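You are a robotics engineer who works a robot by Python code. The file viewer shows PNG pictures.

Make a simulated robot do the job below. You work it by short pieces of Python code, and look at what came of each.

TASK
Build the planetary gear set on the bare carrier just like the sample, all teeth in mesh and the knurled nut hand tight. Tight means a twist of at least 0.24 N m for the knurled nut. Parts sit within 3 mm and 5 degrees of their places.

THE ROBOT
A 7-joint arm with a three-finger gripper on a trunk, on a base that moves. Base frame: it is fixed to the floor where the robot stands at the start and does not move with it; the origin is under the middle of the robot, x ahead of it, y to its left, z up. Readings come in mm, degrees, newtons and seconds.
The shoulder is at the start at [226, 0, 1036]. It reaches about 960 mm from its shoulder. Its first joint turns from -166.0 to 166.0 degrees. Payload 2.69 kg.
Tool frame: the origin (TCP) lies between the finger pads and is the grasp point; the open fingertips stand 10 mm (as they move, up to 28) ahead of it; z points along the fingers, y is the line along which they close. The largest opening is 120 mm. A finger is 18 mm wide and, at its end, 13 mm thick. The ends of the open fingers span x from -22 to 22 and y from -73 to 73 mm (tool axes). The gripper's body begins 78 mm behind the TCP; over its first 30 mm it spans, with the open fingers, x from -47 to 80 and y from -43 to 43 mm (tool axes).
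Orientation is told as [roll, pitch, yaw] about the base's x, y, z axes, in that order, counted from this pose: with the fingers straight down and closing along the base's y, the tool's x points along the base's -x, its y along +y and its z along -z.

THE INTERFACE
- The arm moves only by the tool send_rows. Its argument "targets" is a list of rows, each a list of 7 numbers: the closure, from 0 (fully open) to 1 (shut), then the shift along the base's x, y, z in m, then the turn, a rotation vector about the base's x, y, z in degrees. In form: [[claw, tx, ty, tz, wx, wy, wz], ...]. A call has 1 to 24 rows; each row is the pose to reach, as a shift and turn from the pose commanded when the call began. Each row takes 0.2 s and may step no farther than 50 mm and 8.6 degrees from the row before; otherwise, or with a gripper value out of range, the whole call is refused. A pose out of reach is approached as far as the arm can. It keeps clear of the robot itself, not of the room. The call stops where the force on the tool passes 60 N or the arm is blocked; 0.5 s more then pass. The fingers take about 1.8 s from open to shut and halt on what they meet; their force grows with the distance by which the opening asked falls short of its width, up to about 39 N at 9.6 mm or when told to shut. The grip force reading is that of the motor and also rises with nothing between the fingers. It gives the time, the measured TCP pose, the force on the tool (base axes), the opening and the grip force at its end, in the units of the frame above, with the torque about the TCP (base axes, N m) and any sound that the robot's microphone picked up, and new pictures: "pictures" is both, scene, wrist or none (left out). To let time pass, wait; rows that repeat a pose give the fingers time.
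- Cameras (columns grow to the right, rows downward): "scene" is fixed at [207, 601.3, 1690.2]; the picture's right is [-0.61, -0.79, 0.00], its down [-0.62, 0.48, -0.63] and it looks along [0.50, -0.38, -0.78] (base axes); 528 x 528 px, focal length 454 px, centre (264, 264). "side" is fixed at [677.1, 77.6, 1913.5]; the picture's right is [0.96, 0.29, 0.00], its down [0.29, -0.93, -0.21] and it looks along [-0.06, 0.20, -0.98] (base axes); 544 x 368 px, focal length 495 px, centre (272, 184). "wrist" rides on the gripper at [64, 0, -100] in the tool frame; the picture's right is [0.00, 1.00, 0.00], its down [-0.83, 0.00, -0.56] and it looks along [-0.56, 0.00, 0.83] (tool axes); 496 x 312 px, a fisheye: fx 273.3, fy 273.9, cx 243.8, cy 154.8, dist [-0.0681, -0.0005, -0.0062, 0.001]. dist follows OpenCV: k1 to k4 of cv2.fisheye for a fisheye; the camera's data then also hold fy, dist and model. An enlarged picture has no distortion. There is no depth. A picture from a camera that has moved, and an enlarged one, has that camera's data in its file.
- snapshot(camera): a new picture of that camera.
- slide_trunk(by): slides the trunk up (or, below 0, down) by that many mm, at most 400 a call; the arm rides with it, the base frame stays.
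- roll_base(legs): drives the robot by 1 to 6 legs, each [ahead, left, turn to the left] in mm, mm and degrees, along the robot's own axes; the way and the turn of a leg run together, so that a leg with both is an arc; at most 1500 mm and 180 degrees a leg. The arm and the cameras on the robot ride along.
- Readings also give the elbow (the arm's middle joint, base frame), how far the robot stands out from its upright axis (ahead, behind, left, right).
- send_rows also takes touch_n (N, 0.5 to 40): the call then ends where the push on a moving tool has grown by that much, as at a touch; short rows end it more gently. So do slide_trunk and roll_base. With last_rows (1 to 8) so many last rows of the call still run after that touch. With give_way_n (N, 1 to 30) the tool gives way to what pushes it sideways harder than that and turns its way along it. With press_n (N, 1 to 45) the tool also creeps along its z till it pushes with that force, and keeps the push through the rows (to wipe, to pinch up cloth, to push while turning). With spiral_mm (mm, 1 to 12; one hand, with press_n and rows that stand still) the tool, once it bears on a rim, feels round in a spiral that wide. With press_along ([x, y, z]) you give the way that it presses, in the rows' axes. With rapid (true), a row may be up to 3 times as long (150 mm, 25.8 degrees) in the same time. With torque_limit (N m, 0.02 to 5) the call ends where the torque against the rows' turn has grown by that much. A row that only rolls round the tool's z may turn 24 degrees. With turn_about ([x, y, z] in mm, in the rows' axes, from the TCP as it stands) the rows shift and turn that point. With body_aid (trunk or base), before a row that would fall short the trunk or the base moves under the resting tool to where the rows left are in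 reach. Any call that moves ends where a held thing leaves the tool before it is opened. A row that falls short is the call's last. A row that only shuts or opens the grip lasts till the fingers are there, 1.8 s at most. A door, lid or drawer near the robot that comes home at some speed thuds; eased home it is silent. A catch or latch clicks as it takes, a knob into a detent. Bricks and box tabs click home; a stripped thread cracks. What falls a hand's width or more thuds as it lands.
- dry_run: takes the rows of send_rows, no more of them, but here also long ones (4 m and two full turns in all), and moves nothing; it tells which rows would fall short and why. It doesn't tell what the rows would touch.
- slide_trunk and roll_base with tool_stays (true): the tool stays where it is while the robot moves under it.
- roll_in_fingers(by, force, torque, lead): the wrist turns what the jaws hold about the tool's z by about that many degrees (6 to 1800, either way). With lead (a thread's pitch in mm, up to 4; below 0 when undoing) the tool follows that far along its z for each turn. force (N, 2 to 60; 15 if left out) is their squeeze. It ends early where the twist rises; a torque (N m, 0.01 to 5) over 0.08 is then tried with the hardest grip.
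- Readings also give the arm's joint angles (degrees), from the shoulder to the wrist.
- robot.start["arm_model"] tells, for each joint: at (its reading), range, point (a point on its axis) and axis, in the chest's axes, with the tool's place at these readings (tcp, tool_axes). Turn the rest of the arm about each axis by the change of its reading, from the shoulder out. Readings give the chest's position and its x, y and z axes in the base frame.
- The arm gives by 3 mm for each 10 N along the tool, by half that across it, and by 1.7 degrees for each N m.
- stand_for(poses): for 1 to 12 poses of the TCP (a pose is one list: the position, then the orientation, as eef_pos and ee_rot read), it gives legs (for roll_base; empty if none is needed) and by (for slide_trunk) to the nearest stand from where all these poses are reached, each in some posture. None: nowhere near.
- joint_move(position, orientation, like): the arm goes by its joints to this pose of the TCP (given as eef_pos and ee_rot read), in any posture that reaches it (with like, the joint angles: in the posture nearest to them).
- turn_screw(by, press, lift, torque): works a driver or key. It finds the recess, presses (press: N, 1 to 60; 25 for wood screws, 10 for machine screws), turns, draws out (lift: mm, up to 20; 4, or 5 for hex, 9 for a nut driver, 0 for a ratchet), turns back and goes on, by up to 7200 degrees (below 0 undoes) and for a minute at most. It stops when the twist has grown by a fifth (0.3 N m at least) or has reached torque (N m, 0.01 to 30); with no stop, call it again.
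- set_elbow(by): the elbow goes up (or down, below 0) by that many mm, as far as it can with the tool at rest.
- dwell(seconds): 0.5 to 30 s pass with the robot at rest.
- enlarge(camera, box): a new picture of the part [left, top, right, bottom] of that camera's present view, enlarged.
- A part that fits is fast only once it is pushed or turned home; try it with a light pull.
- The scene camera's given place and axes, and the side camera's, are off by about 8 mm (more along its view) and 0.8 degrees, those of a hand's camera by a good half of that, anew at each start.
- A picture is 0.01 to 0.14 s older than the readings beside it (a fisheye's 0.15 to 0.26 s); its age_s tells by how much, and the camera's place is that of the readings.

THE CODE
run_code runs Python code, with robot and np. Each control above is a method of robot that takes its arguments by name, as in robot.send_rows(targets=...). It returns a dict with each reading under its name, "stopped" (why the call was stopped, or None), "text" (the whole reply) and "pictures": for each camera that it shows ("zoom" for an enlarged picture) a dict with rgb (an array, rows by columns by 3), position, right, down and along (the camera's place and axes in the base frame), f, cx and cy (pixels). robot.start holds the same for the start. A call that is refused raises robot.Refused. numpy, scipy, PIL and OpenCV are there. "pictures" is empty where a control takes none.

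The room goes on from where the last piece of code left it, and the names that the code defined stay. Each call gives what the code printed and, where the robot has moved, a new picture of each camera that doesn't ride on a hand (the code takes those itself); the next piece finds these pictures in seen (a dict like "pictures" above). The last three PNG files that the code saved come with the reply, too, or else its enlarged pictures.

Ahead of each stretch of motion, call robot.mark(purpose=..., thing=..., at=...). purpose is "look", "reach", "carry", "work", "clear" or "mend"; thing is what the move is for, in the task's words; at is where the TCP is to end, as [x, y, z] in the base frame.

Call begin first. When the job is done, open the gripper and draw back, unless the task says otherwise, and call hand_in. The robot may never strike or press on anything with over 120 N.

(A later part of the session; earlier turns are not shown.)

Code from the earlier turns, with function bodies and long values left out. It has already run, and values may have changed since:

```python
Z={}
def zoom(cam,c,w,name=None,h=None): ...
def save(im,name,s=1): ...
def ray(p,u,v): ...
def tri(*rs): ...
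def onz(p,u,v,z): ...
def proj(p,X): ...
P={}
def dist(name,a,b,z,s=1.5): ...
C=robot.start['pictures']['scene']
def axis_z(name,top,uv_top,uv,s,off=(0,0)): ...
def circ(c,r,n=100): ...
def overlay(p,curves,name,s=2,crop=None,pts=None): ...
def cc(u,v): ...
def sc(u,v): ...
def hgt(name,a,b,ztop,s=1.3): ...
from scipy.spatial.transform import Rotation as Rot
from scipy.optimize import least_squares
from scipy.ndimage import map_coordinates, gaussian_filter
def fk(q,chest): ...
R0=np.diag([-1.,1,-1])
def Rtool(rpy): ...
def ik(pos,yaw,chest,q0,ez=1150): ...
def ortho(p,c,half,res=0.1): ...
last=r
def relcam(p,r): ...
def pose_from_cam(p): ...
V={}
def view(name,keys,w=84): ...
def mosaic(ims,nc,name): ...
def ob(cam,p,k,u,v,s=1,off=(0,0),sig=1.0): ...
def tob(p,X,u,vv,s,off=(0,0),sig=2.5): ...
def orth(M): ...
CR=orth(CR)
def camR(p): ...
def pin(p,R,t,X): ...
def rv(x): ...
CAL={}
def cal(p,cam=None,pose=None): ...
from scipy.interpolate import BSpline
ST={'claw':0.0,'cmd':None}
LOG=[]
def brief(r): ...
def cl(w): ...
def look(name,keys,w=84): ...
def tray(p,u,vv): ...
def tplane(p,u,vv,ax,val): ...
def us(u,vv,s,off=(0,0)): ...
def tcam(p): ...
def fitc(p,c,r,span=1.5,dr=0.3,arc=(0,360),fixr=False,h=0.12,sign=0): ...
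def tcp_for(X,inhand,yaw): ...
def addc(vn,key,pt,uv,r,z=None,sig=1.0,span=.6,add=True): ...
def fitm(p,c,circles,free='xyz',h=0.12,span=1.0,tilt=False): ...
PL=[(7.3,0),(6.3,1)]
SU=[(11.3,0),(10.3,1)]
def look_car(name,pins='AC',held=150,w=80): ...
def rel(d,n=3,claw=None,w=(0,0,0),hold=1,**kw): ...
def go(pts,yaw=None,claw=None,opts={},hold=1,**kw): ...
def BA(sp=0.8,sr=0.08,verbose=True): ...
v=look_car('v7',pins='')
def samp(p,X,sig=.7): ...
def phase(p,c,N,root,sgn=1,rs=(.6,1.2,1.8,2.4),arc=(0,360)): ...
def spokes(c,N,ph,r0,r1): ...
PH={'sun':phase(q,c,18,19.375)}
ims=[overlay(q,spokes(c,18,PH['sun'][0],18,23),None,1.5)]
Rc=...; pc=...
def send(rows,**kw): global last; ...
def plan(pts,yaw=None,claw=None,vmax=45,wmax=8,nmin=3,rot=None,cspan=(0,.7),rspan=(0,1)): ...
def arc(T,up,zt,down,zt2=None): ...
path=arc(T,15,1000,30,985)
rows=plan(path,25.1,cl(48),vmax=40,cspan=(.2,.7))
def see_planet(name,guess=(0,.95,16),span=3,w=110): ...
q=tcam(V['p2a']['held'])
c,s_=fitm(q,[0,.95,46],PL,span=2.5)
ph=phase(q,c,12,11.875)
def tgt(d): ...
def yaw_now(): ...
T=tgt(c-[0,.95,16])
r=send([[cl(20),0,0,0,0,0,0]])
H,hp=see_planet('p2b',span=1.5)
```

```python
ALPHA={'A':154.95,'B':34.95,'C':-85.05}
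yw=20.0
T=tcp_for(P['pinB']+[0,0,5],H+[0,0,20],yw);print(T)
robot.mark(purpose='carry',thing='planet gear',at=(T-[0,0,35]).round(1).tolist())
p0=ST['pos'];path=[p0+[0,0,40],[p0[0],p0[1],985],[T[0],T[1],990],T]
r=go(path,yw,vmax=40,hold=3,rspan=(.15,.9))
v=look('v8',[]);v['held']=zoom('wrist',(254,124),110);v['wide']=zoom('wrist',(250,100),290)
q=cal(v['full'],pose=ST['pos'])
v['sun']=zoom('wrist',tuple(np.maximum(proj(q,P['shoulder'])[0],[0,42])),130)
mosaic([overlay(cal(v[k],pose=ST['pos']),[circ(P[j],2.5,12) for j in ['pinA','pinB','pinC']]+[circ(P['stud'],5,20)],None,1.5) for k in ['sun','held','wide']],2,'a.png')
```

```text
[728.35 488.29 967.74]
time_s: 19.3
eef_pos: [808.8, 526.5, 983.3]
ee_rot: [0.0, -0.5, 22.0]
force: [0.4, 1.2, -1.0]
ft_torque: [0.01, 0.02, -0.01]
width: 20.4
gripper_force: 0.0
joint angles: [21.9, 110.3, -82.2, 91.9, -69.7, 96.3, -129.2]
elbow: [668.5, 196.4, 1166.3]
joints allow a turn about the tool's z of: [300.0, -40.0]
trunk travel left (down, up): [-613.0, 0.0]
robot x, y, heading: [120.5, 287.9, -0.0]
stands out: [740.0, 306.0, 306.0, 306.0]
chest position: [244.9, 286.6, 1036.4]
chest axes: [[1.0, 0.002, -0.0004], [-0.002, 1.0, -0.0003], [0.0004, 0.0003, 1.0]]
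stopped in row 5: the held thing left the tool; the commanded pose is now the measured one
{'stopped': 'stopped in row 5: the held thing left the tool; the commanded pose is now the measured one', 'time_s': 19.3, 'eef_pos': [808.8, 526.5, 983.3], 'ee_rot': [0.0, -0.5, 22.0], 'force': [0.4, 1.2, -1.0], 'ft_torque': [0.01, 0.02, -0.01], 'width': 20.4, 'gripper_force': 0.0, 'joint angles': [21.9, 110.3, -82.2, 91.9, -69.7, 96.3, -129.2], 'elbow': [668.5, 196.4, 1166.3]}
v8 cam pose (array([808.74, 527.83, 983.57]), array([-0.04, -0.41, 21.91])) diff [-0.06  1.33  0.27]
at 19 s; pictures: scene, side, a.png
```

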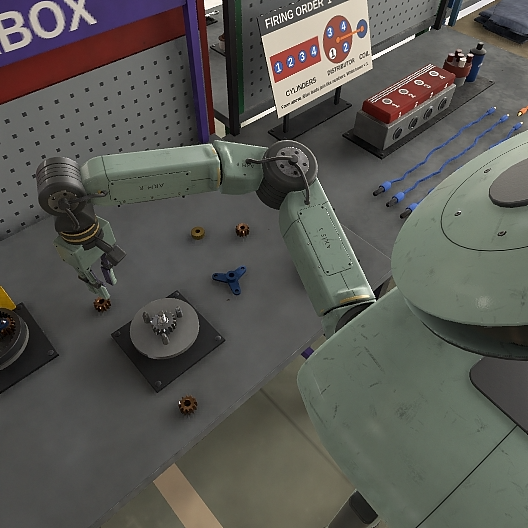

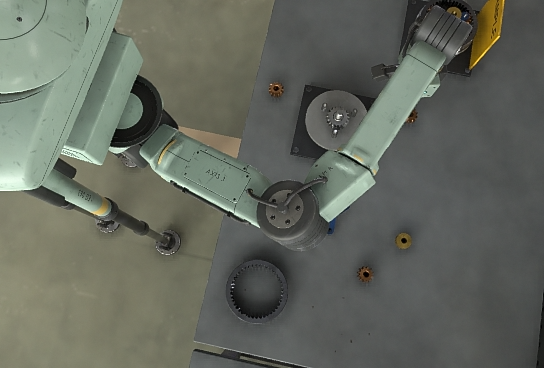

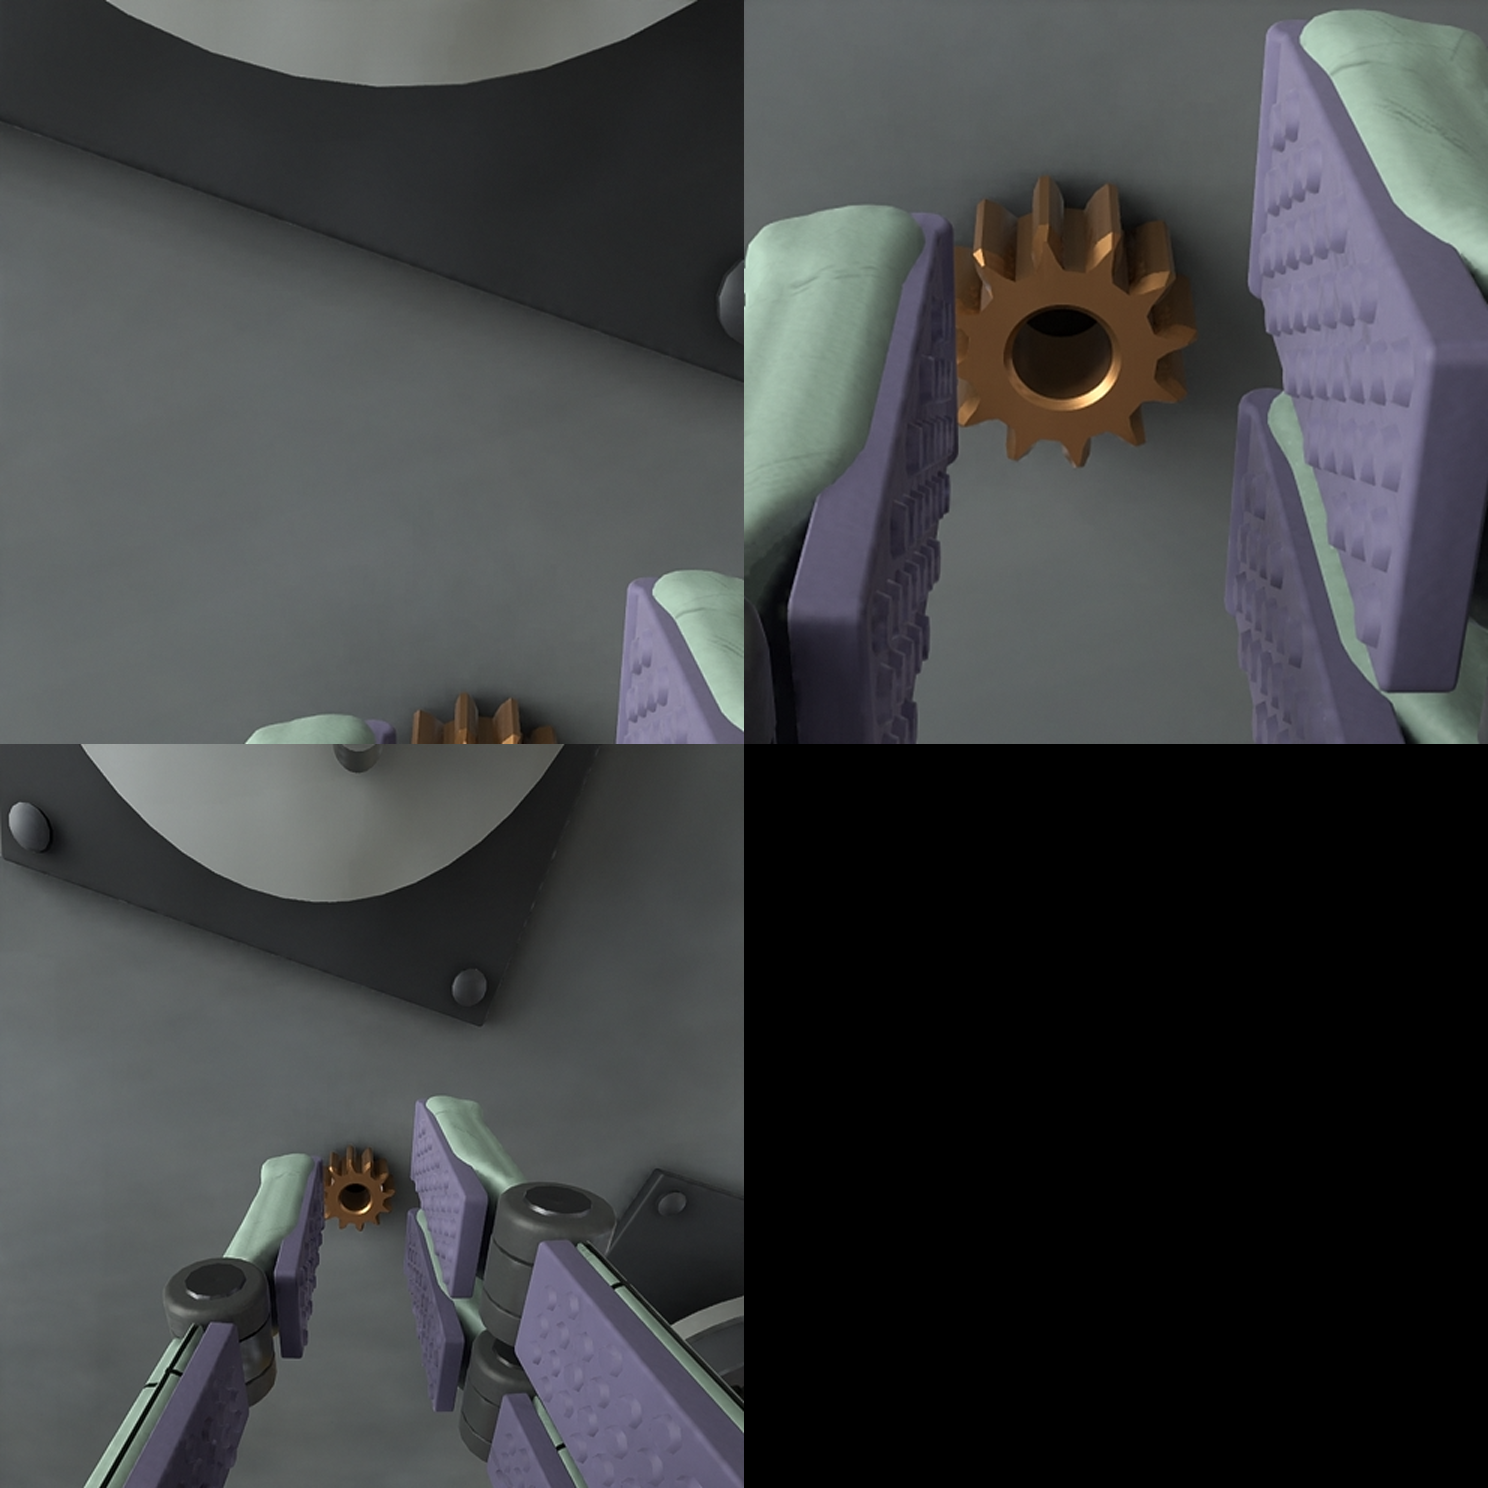

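```python
PLw=[(7.3,0),(6.3,-1)];SUw=[(11.3,0),(10.3,-1)]
a=zoom('scene',(101,300),88,'c_p2b');q=cal(a,'scene')
qw=cal(v['held'],pose=ST['pos']);X=onz(qw,*us(1062,358,1.5,(744,0)),869.2);print(X)
c,s_=fitm(qw,X,PLw,free='xy');print(c,s_,phase(qw,c,12,11.875))
c,s_=fitm(q,onz(cal(C,'scene'),102,303,869.2),PLw,free='xy',span=4);print(c,s_,phase(q,c,12,11.875))
overlay(q,[circ(c,7.3,30),circ(P['p2'],7.3,12)],'a.png',2)
save(V['p2b']['full']['rgb'],'b.png',3)
print(tplane(V['p2b']['held'],*us(158,283,2),0,9),tplane(V['p2b']['held'],*us(823,28,2),0,22))
```

```text
[850.83 541.64 869.2 ]
[850.86 541.64 869.2 ] 0.7412674038784021 (0.22576555527776399, 0.5307269906636863)
[852.52 540.47 869.2 ] 0.6933031955830125 (-0.1842561020592226, 0.4692020468195311)
[  9.   -16.08  28.2 ] [22.   15.77 27.72]
at 19 s; pictures: a.png, b.png
```

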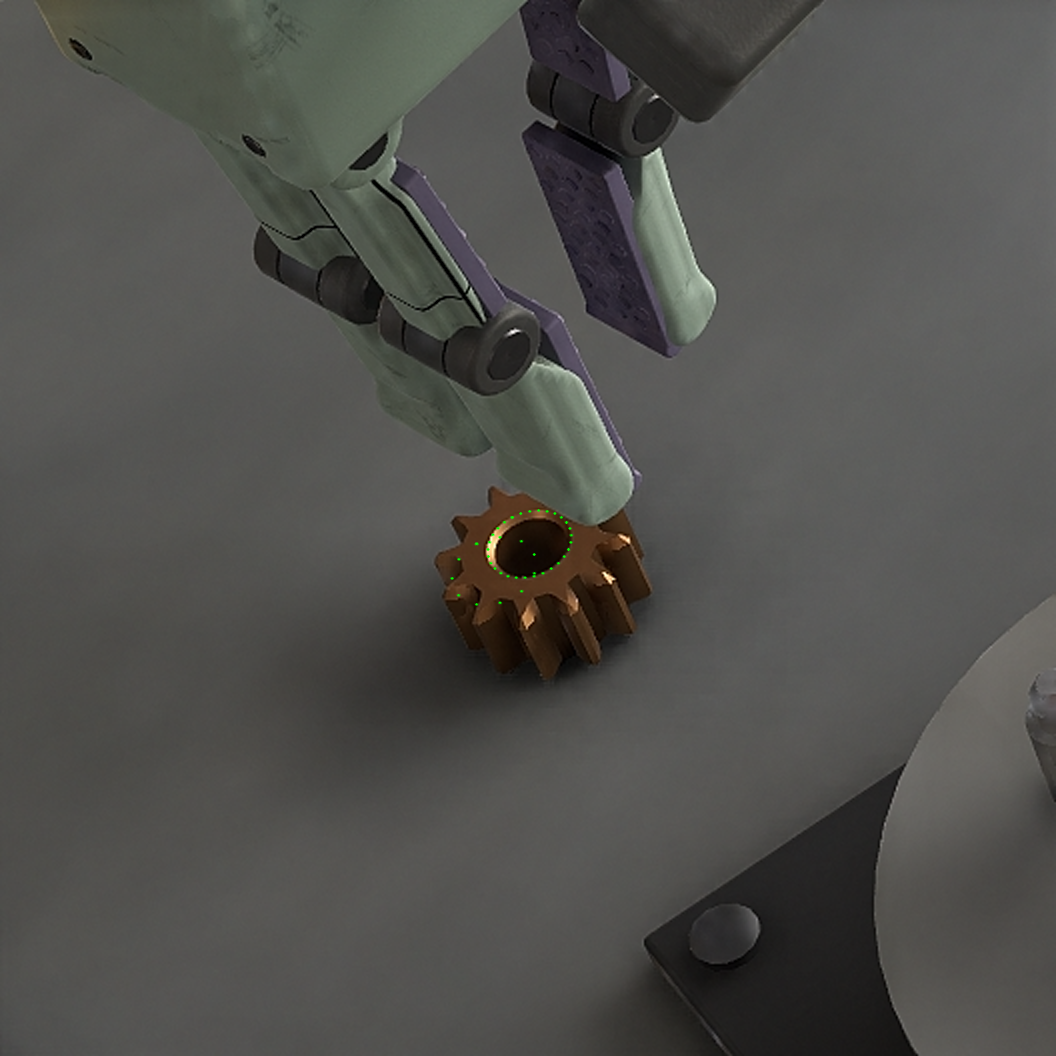

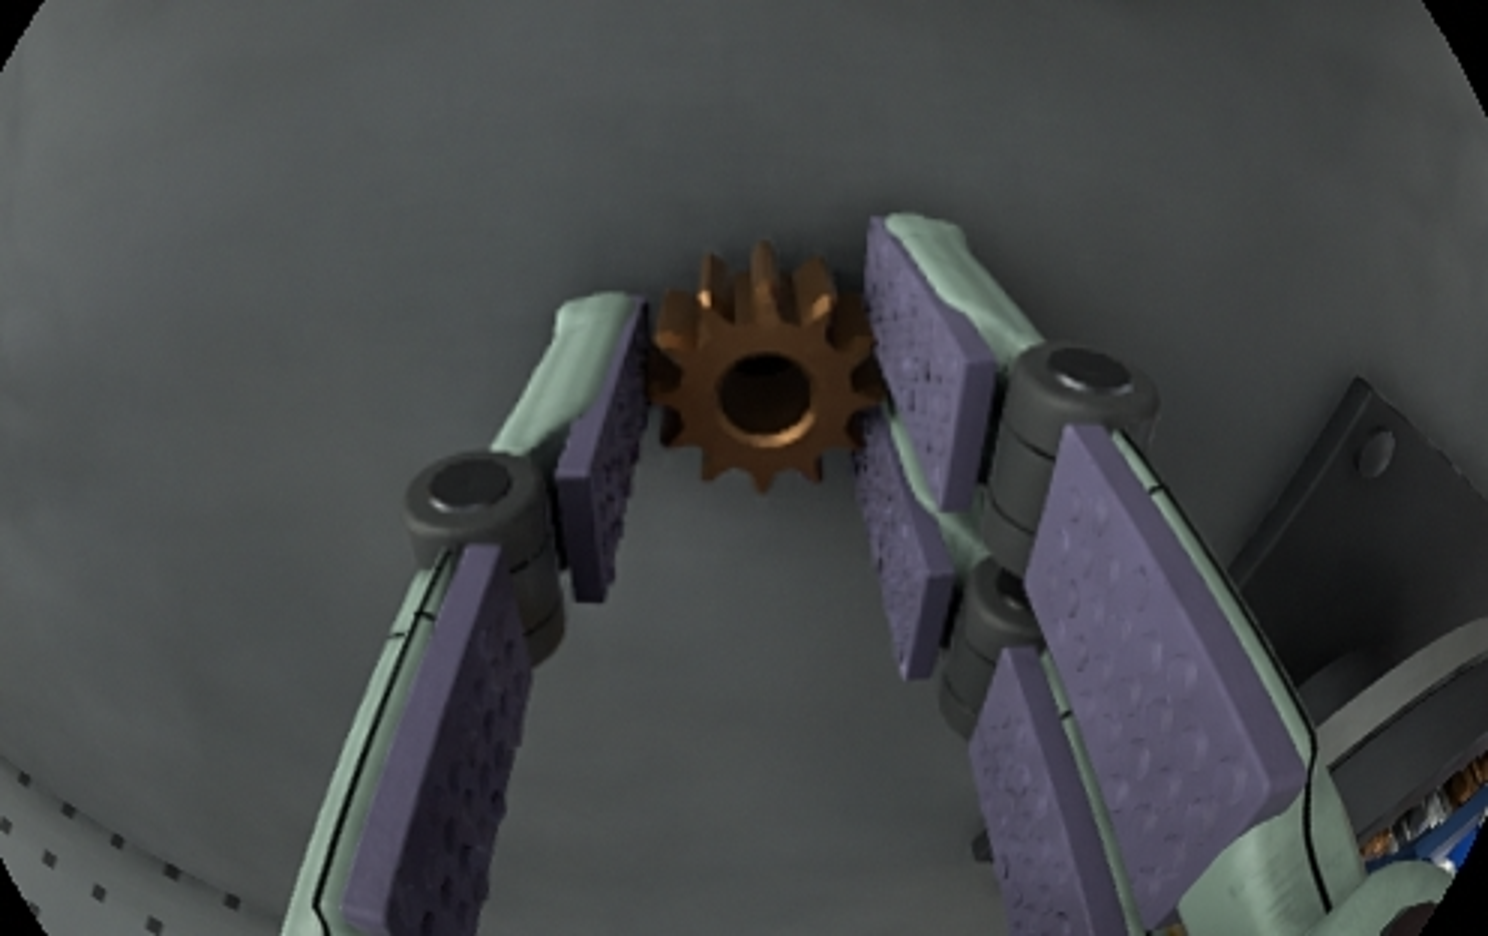

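```python
P2=np.array([851.2,541.3,869.3])
T=tcp_for(P2,[0,.9,12],30.1);print(T)
robot.mark(purpose='mend',thing='planet gear',at=T.round(1).tolist())
r=go([[T[0],T[1],950],T],30.1,cl(46),vmax=30,cspan=(0,.3),hold=3)
H,hp=see_planet('p2c',(0,.9,12))
```

```text
[851.65 540.52 881.3 ]
{'stopped': None, 'time_s': 21.2, 'eef_pos': [852.6, 539.3, 881.2], 'ee_rot': [0.0, 0.4, 30.2], 'force': [-1.3, -1.2, -0.8], 'ft_torque': [0.0, -0.02, 0.0], 'width': 46.8, 'gripper_force': 0.1, 'joint angles': [17.3, 101.4, -90.4, 86.3, -78.3, 90.6, -141.1], 'elbow': [690.0, 217.0, 1109.0]}
p2c cam pose (array([851.85, 540.81, 882.16]), array([ 0.01,  0.38, 29.94])) diff [-0.75  1.51  0.96]
planet in hand [-0.95  0.34 10.78] 0.7934928096241802 (0.15778652897402803, 0.6669199749908695)
at 21 s; pictures: scene, side, a.png
```

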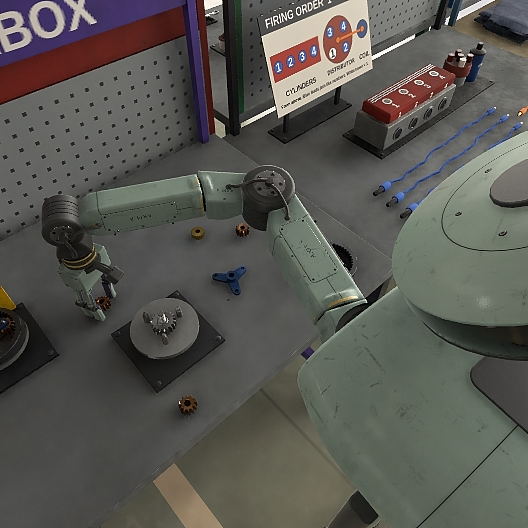

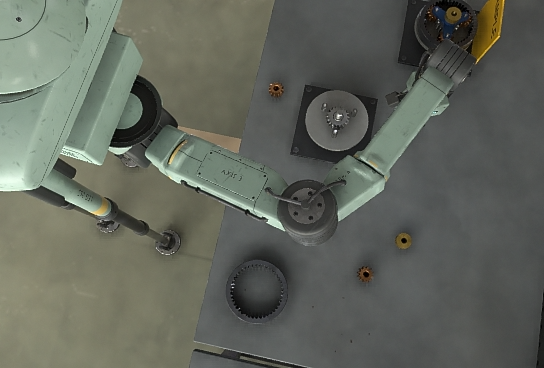

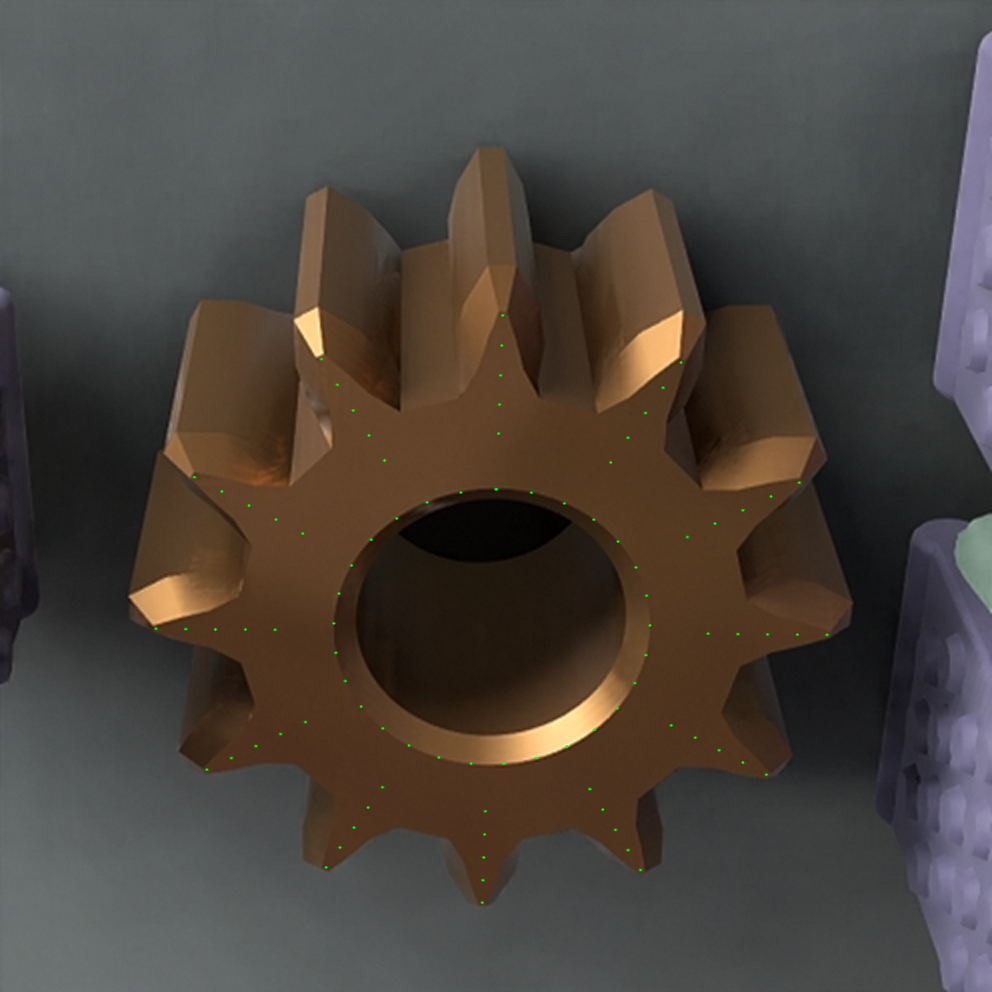

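```python
r=send([[cl(18),0,0,0,0,0,0]]);brief(r)
r=rel([0,0,12],3,hold=3)
H,hp=see_planet('p2d',(-1,.9,10.8),span=1.5)
```

```text
{'stopped': None, 'time_s': 22.2, 'eef_pos': [852.6, 539.3, 881.4], 'ee_rot': [0.1, 0.3, 30.2], 'force': [-0.4, 0.1, 0.8], 'ft_torque': [-0.02, 0.0, -0.01], 'width': 32.1, 'gripper_force': 36.6, 'joint angles': [17.3, 101.4, -90.4, 86.3, -78.3, 90.6, -141.0], 'elbow': [690.0, 217.0, 1109.0]}
{'stopped': None, 'time_s': 23.5, 'eef_pos': [851.6, 539.5, 893.7], 'ee_rot': [0.1, 0.3, 30.1], 'force': [0.0, -1.2, -1.8], 'ft_torque': [0.0, -0.01, -0.03], 'width': 32.1, 'gripper_force': 38.7, 'joint angles': [17.2, 102.3, -89.5, 85.7, -77.4, 91.6, -141.3], 'elbow': [690.4, 220.3, 1113.2]}
p2d cam pose (array([851.45, 541.91, 894.59]), array([ 0.03,  0.36, 30.1 ])) diff [-0.15  2.41  0.89]
planet in hand [-0.89  0.84 11.07] 0.7672784613742583 (0.08553768378542509, 0.6002978594814701)
at 24 s; pictures: scene, side, a.png
```

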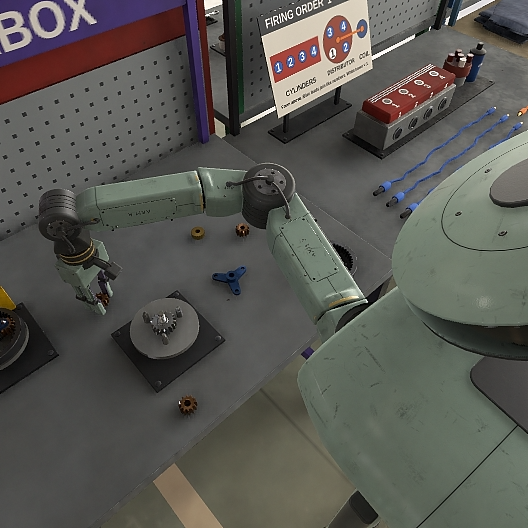

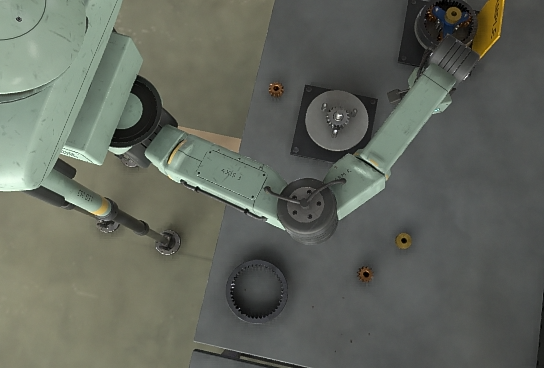

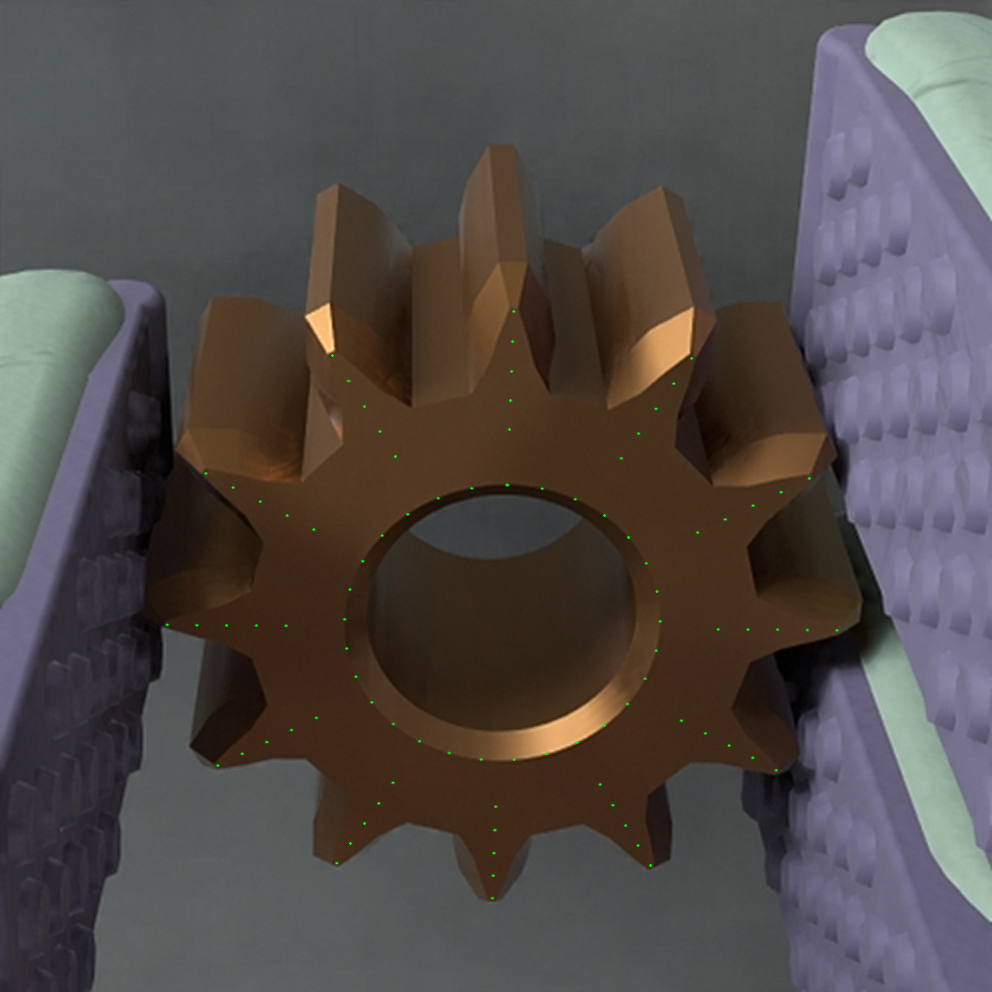

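```python
yw=19.9
T=tcp_for(P['pinB']+[0,0,5],H+[0,0,20],yw);print(T)
robot.mark(purpose='carry',thing='planet gear',at=(T-[0,0,35]).round(1).tolist())
p0=ST['pos'];path=[p0+[0,0,30],[p0[0],p0[1],982],[T[0],T[1],987],T]
r=go(path,yw,vmax=30,hold=3,rspan=(.15,.9))
def look_place(name):
    v=look(name,[]);v['held']=zoom('wrist',(254,124),110);v['wide']=zoom('wrist',(250,100),290)
    q=cal(v['full'],pose=ST['pos']);v['cmd']=ST['pos'].copy()
    v['sun']=zoom('wrist',tuple(np.maximum(proj(q,P['shoulder'])[0],[0,48])),150)
    mosaic([overlay(cal(v[k],pose=ST['pos']),[circ(P[j],2.5,12) for j in ['pinA','pinB','pinC']]+[circ(P['stud'],5,20)],None,1.5) for k in ['sun','held','wide']],2,'a.png');return v
v=look_place('v9')
```

```text
[727.49 488.01 966.08]
{'stopped': None, 'time_s': 26.2, 'eef_pos': [726.8, 487.3, 967.0], 'ee_rot': [0.3, 0.2, 20.1], 'force': [0.2, -0.5, -1.0], 'ft_torque': [-0.03, -0.04, -0.02], 'width': 32.1, 'gripper_force': 38.8, 'joint angles': [32.5, 110.4, -77.9, 111.6, -66.4, 93.1, -118.1], 'elbow': [647.4, 132.8, 1165.7]}
v9 cam pose (array([727.13, 489.46, 967.81]), array([ 0.15,  0.08, 19.87])) diff [0.33 2.16 0.81]
at 26 s; pictures: scene, side, a.png
```

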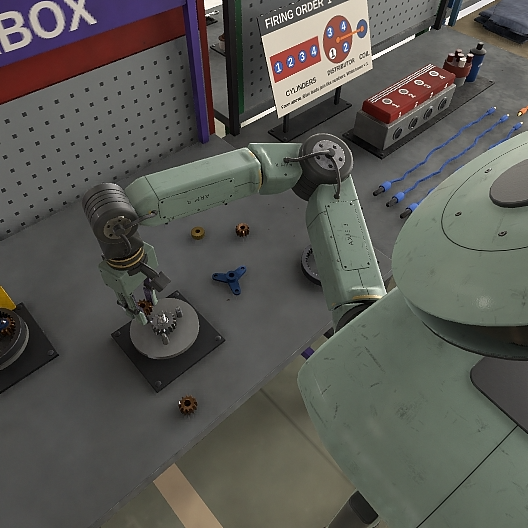

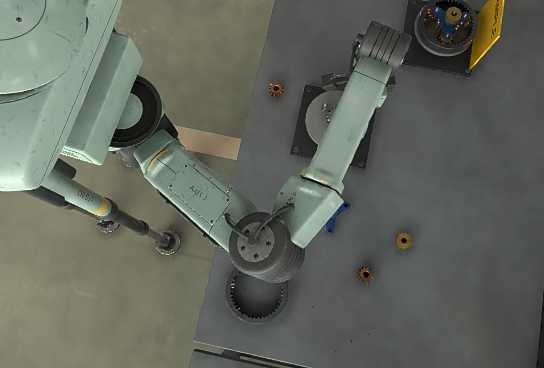

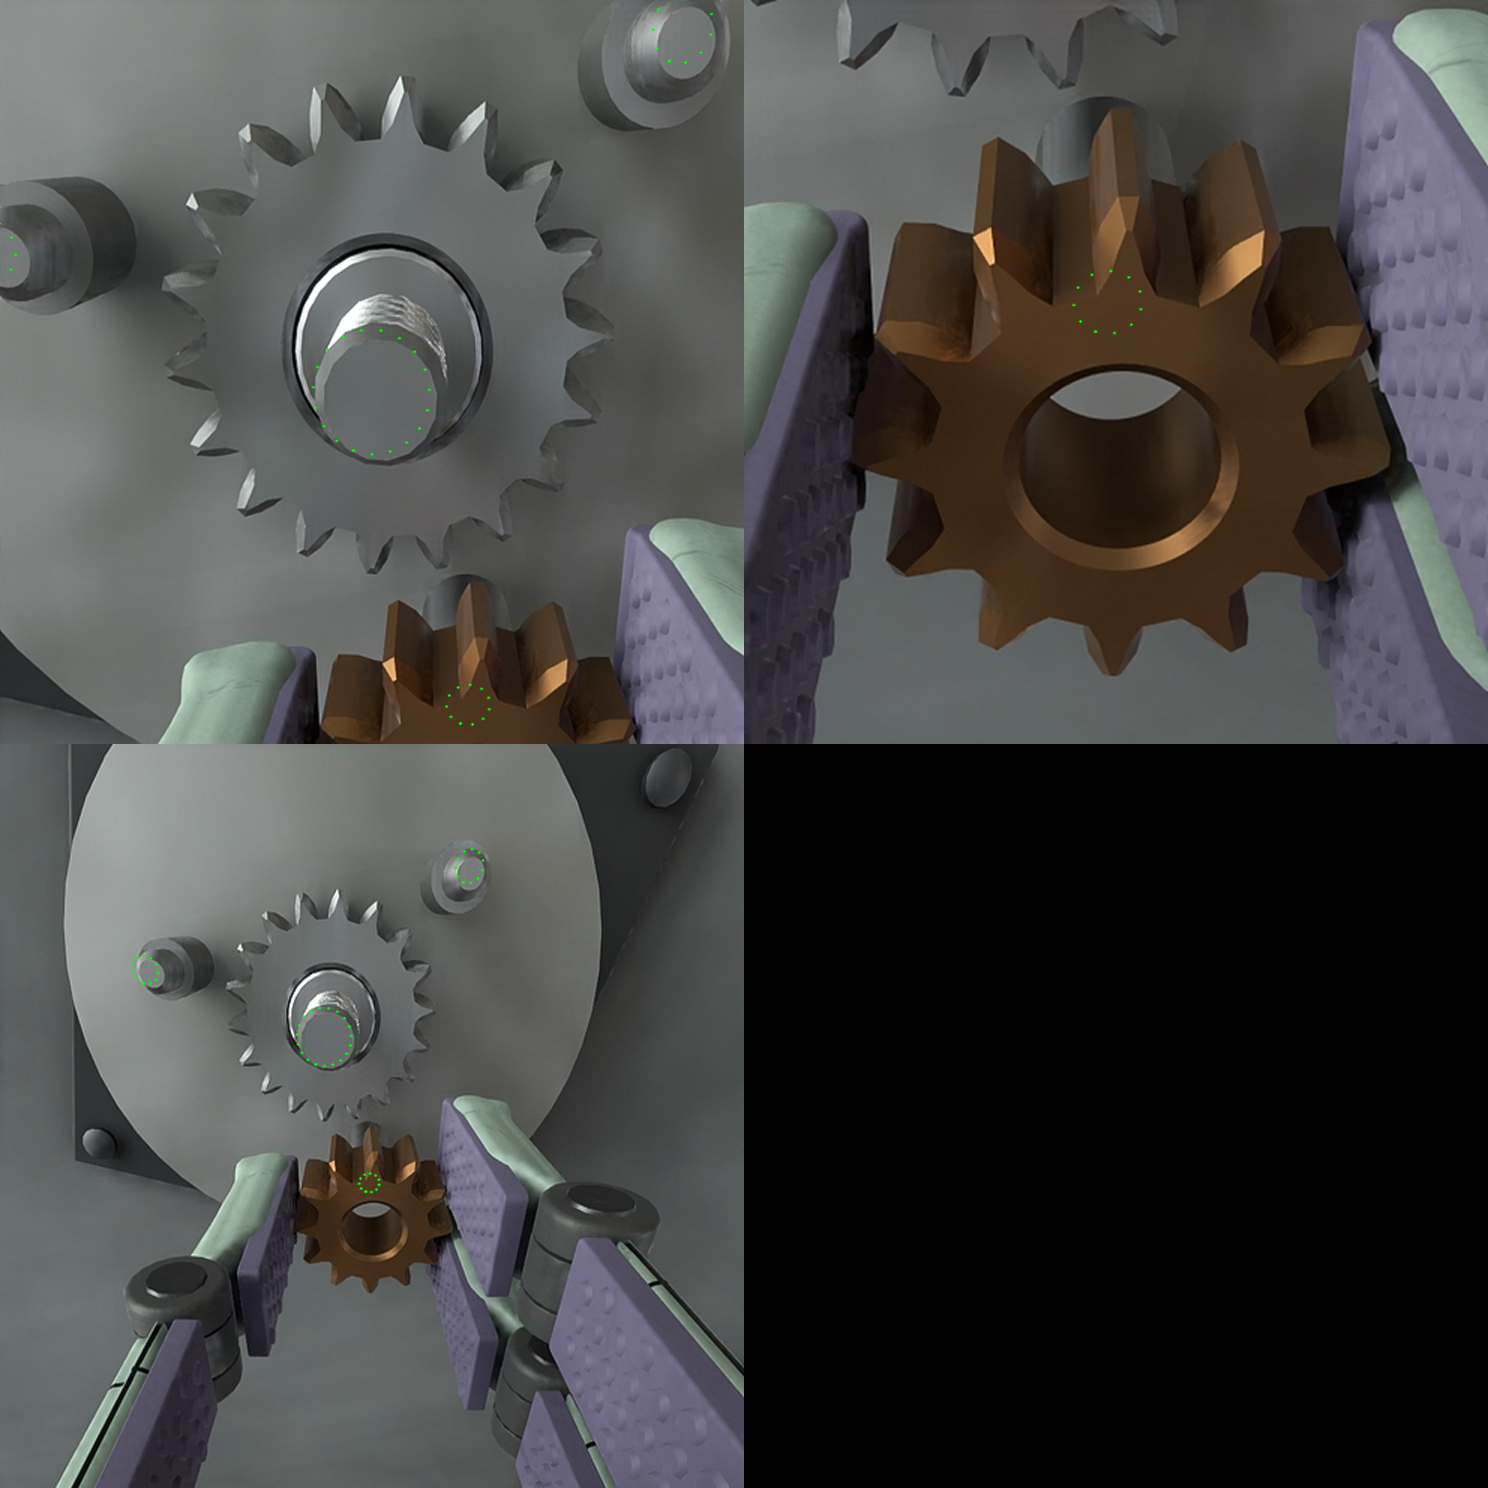

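```python
RAD={'stud':5.0,'pinA':2.5,'pinB':2.5,'pinC':2.5}
def locate(name,keys,span=2.0,add=True):
    v=V[name];pos=ST['pos'].copy();qf=cal(v['full'],pose=pos);O=[];ims=[]
    for k in keys:
        uv=proj(qf,P[k])[0]
        if uv[1]>12:
            v[k]=zoom('wrist',(float(uv[0]),float(max(uv[1],26))),80);p=v[k]
        else: p=v['wide']
        q=cal(p,pose=pos);c,rr,s_=fitc(q,P[k],RAD[k],span=span,dr=.1,h=.12 if p is not v['wide'] else .2);print(k,c-P[k],round(rr,2),round(s_,2))
        ims.append(overlay(q,[circ(c,rr,24)],None,1))
        if s_>.35: O.append((p,k,proj(q,c)[0]))
    Rt0=camR(v['full'])@CR.T
    def f(x):
        R=rv([0,0,x[3]])@Rt0;t=pos+x[:3]
        return np.r_[np.concatenate([pin(p,R@CAL['cr'],t+R@CAL['ct'],P[k])-uv for p,k,uv in O]),x[:3]/1.5,x[3]/.1]
    s=least_squares(f,np.zeros(4));print('tool - cmd',s.x,'res',s.fun[:-4])
    v['obs']=O;mosaic(ims,len(ims),'b.png')
    return rv([0,0,s.x[3]])@Rt0,pos+s.x[:3]
def wcam(p,R,t):
    q=dict(p);Rc=R@CAL['cr'];q.update(position=t+R@CAL['ct'],right=Rc[:,0],down=Rc[:,1],along=Rc[:,2]);return q
def wrap(a,p): return (a+p/2)%p-p/2
def yaw_of(R): return Rot.from_matrix(R@R0).as_euler('xyz',degrees=True)[2]
Rt,tt=locate('v9',['stud','pinA','pinC'])
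q=tcam(v['held']);H,s_=fitm(q,H,PL,span=.6);hp=phase(q,H,12,11.875)[0];print('held',H,s_,hp)
q=wcam(v['sun'],Rt,tt);c,s_=fitm(q,P['shoulder'],SUw,free='xy',span=.5);sp_=phase(q,c,18,19.375);print('sun',c-P['shoulder'],sp_)
d=P['pinB']-(tt+Rt@(H+[0,0,20]));print('offset',d)
def mesh_err(alpha,sunph,plph): return wrap(plph-(alpha+180+15-1.5*wrap(sunph-alpha,20)),30)
print('mesh err',mesh_err(ALPHA['B'],sp_[0],180+yaw_of(Rt)-hp))
```

```text
stud [0.36 0.95 0.  ] 4.9 0.76
pinA [0.89 0.77 0.  ] 2.45 0.71
pinC [0.27 1.4  0.  ] 2.49 0.73
tool - cmd [-0.62 -0.97  1.44  0.04] res [ 0.05 -0.2   0.24 -0.4  -0.17  0.42]
held [-0.87  0.84 11.03] 0.7987641748210662 0.04993125186824219
sun [ 0.06 -0.22  0.  ] (-5.215375062256942, 0.637656861618059)
offset [ 0.7   0.91 -6.49]
mesh err -0.34249501308033814
at 26 s; pictures: b.png
```

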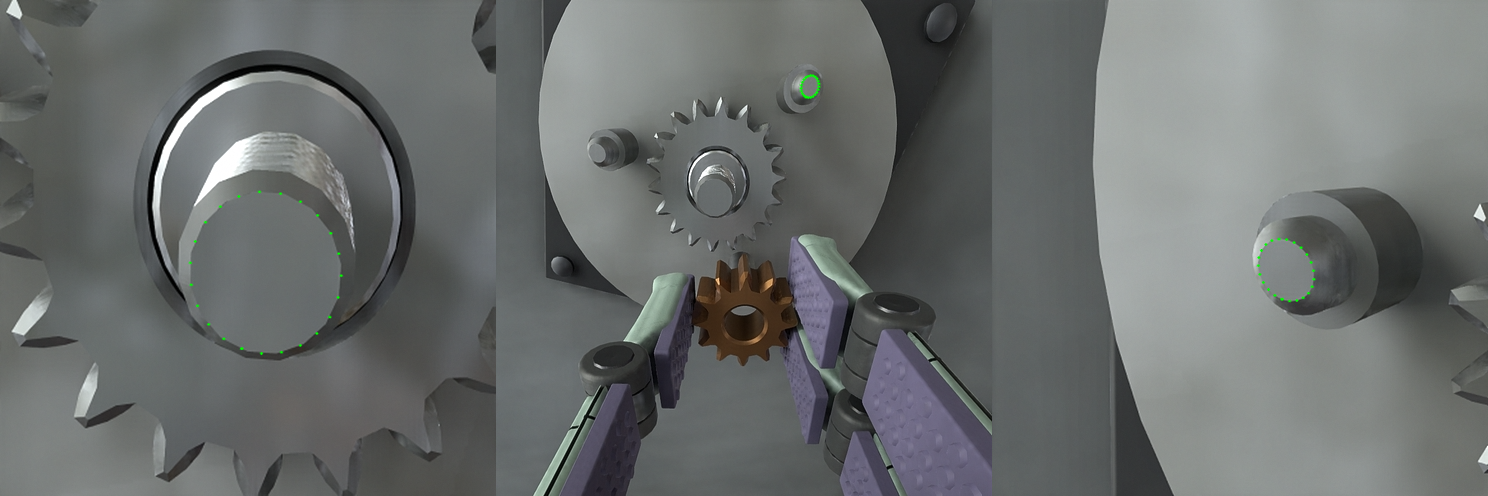

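```python
def insert(dxy,depth,dyaw=0,touch=6,step=5,first=6,hold=2):
    c=ST['claw'];n=int(np.ceil((depth-first)/step))
    zs=np.r_[first*.4,np.linspace(first,depth,n+1)]
    rows=[[c,dxy[0]/1000*(1 if i else .6),dxy[1]/1000*(1 if i else .6),-z/1000,0,0,dyaw*(1 if i else .6)] for i,z in enumerate(zs)]
    r=send(rows+[rows[-1]]*hold,touch_n=touch);brief(r);print(r.get('mean force'));return r
r=insert(d[:2],-d[2]+30.3,0.3)
v=look_place('v10')
Rt,tt=locate('v10',['stud','pinB','pinC'],span=3)
q=tcam(v['held']);H,s_=fitm(q,H,PL,span=.6);print('held',H,s_,'gear top',tt+Rt@H)
```

```text
{'stopped': None, 'time_s': 28.6, 'eef_pos': [726.8, 489.2, 931.1], 'ee_rot': [0.2, 0.2, 20.1], 'force': [-1.4, -0.6, 2.9], 'ft_torque': [-0.03, 0.02, 0.01], 'width': 32.1, 'gripper_force': 39.0, 'joint angles': [32.3, 108.0, -81.4, 113.7, -69.9, 90.3, -117.1], 'elbow': [652.1, 136.5, 1152.6]}
[-0.38, 0.11, 2.65]
v10 cam pose (array([727.08, 488.57, 931.36]), array([-0.05,  0.21, 19.98])) diff [ 0.28 -0.63  0.26]
stud [0.37 1.11 0.  ] 4.88 0.67
pinB [-0.49  0.48  0.  ] 2.44 0.75
pinC [0.31 2.05 0.  ] 2.44 0.72
tool - cmd [-0.94 -1.13  2.34  0.01] res [-0.23 -1.34 -0.22  1.34  0.69  0.65]
held [-0.95  0.82 11.18] 0.6439354612312804 gear top [727.83 488.86 920.45]
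at 29 s; pictures: scene, side, a.png, b.png
```

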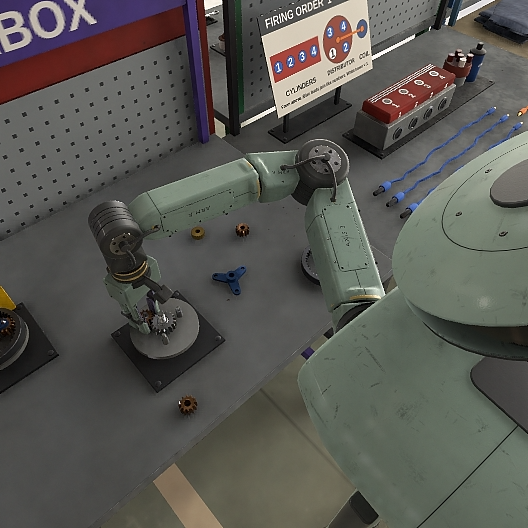

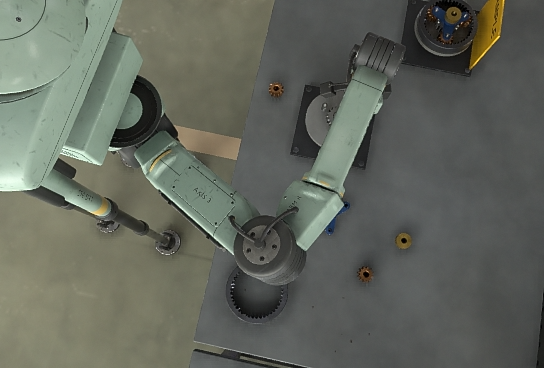

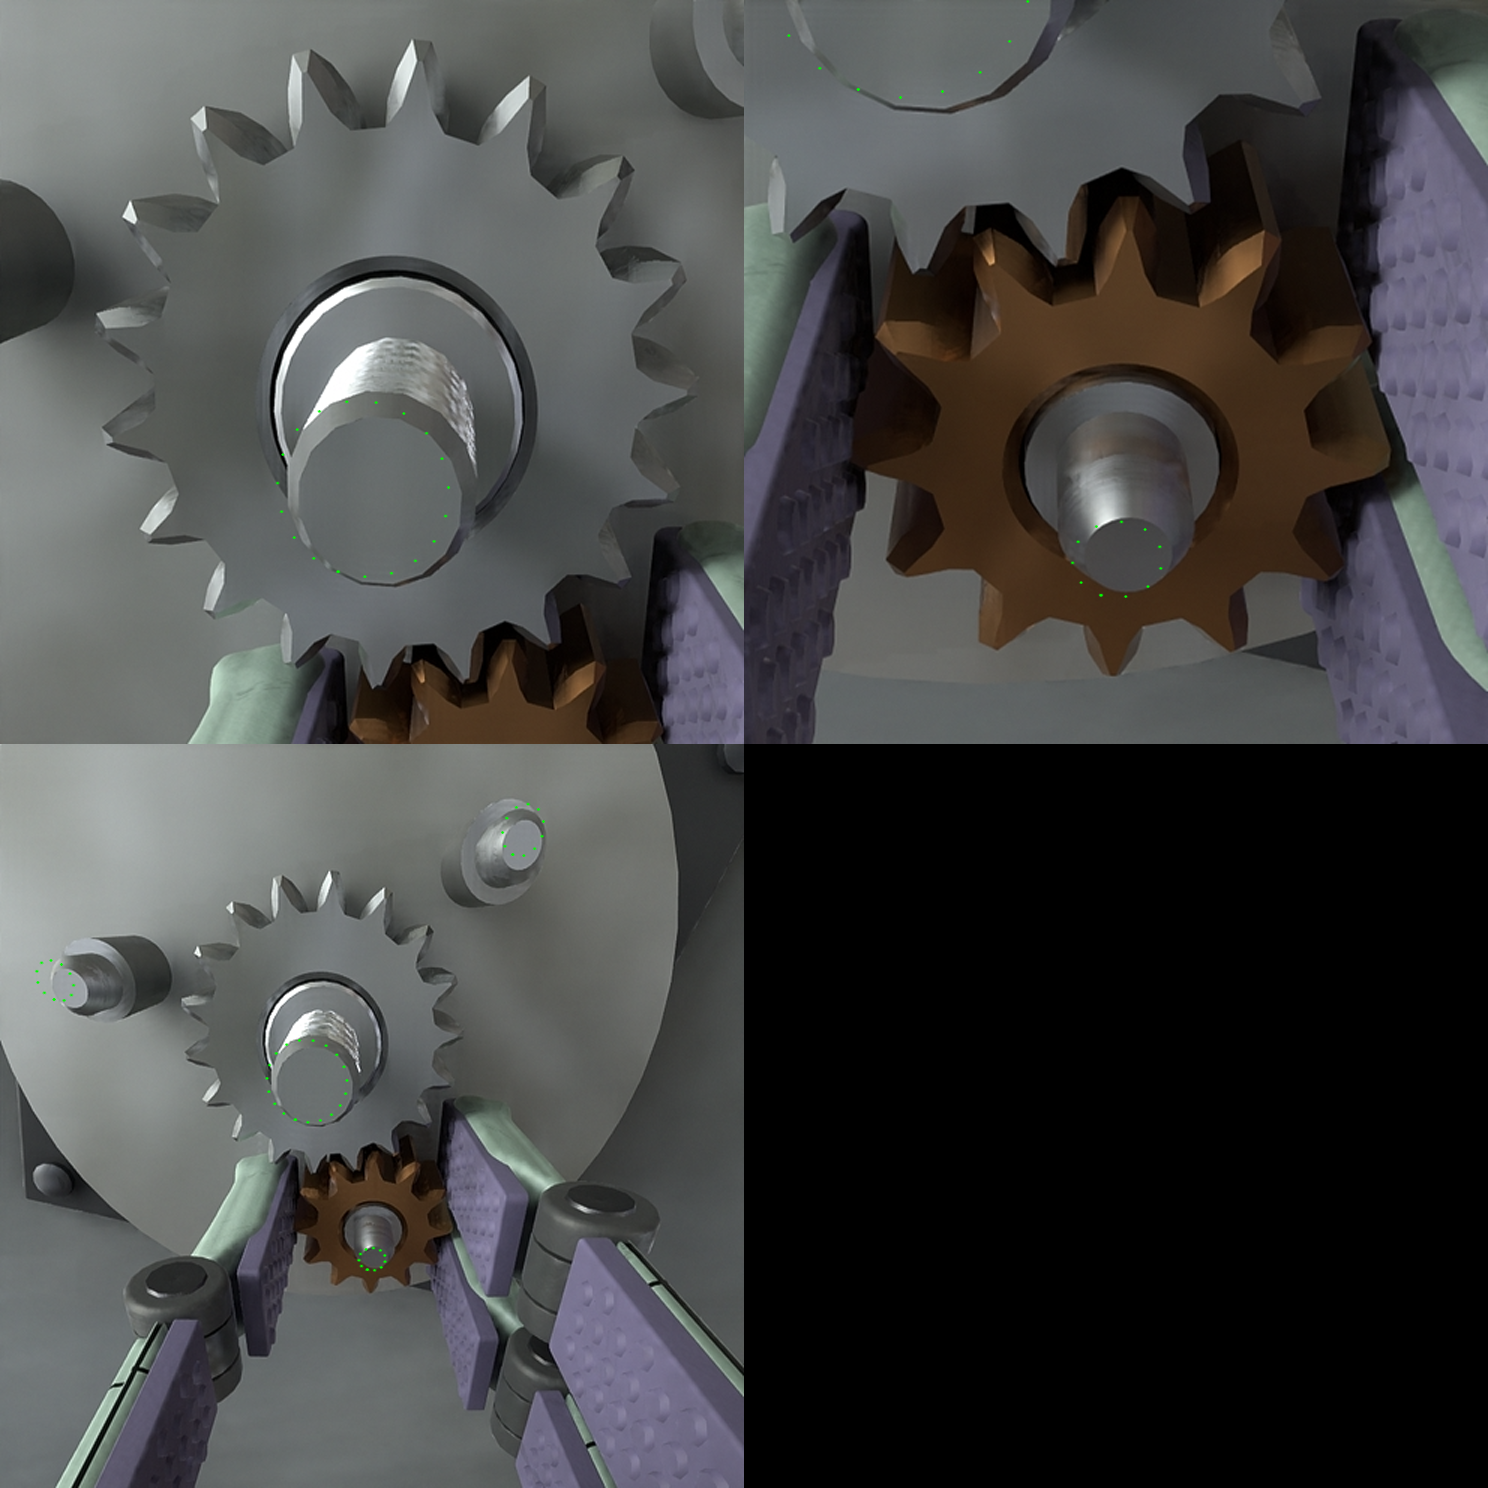

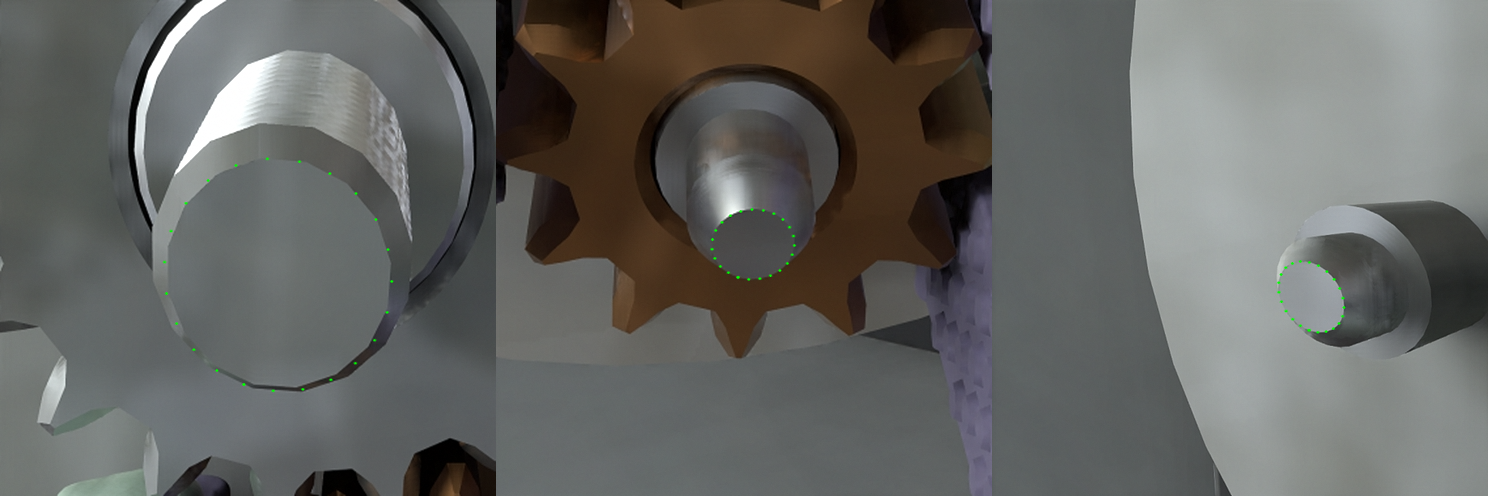

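```python
ST['pos']=ST['pos']+[-.7,-.9,1.0]
robot.mark(purpose='clear',thing='planet gear',at=(ST['pos']+[0,0,60]).round(1).tolist())
r=send([[cl(42),0,0,0,0,0,0]]);brief(r)
T=tcp_for(P['p1'],[0,.9,13.5],4.8);print(T)
p0=ST['pos'];path=[p0+[0,0,45],[p0[0],p0[1],1000],[T[0],T[1],995],T+[0,0,35],T]
rows=plan(path,4.8,cl(48),vmax=40,cspan=(.2,.6),rspan=(.2,.8));print(rows[:,1:4]*1000+ST['pos']);dr=robot.dry_run(targets=rows.tolist())['text'];print(dr)
assert dr.startswith('every row')
robot.mark(purpose='reach',thing='planet gear',at=T.round(1).tolist())
r=go(path,4.8,cl(48),vmax=40,cspan=(.2,.6),rspan=(.2,.8),hold=2)
H,hp=see_planet('p1a',(0,.9,13.5))
```

```text
{'stopped': None, 'time_s': 29.4, 'eef_pos': [727.8, 488.2, 928.5], 'ee_rot': [0.2, 0.2, 20.1], 'force': [-1.1, 0.0, -0.7], 'ft_torque': [0.02, 0.0, 0.03], 'width': 42.2, 'gripper_force': 0.1, 'joint angles': [32.3, 107.9, -81.5, 113.8, -70.0, 90.2, -117.0], 'elbow': [651.3, 137.9, 1150.5]}
[546.88 510.01 882.73]
[[727.49 488.02 937.22]
 [727.49 488.02 957.02]
 [727.49 488.02 986.98]
 [695.36 491.93 997.1 ]
 [658.42 496.43 997.89]
 [621.48 500.93 996.74]
 [584.97 505.38 991.31]
 [552.95 509.27 973.97]
 [546.88 510.01 939.41]
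 [546.88 510.01 909.46]
 [546.88 510.01 889.65]
 [546.88 510.01 882.73]]
every row is in reach
{'stopped': None, 'time_s': 32.4, 'eef_pos': [546.3, 510.4, 882.1], 'ee_rot': [0.0, 0.1, 4.8], 'force': [-0.4, -0.2, -0.1], 'ft_torque': [0.03, 0.0, -0.02], 'width': 46.5, 'gripper_force': 0.2, 'joint angles': [24.9, 103.5, -78.6, 139.9, -72.5, 86.7, -68.9], 'elbow': [678.4, 172.6, 1126.5]}
p1a cam pose (array([547.93, 512.79, 882.65]), array([-0.04,  0.3 ,  4.72])) diff [1.63 2.39 0.55]
planet in hand [ 1.08  0.83 12.18] 0.8000269209287512 (-0.12574984752787924, 0.4990936884157237)
at 32 s; pictures: scene, side, a.png
```

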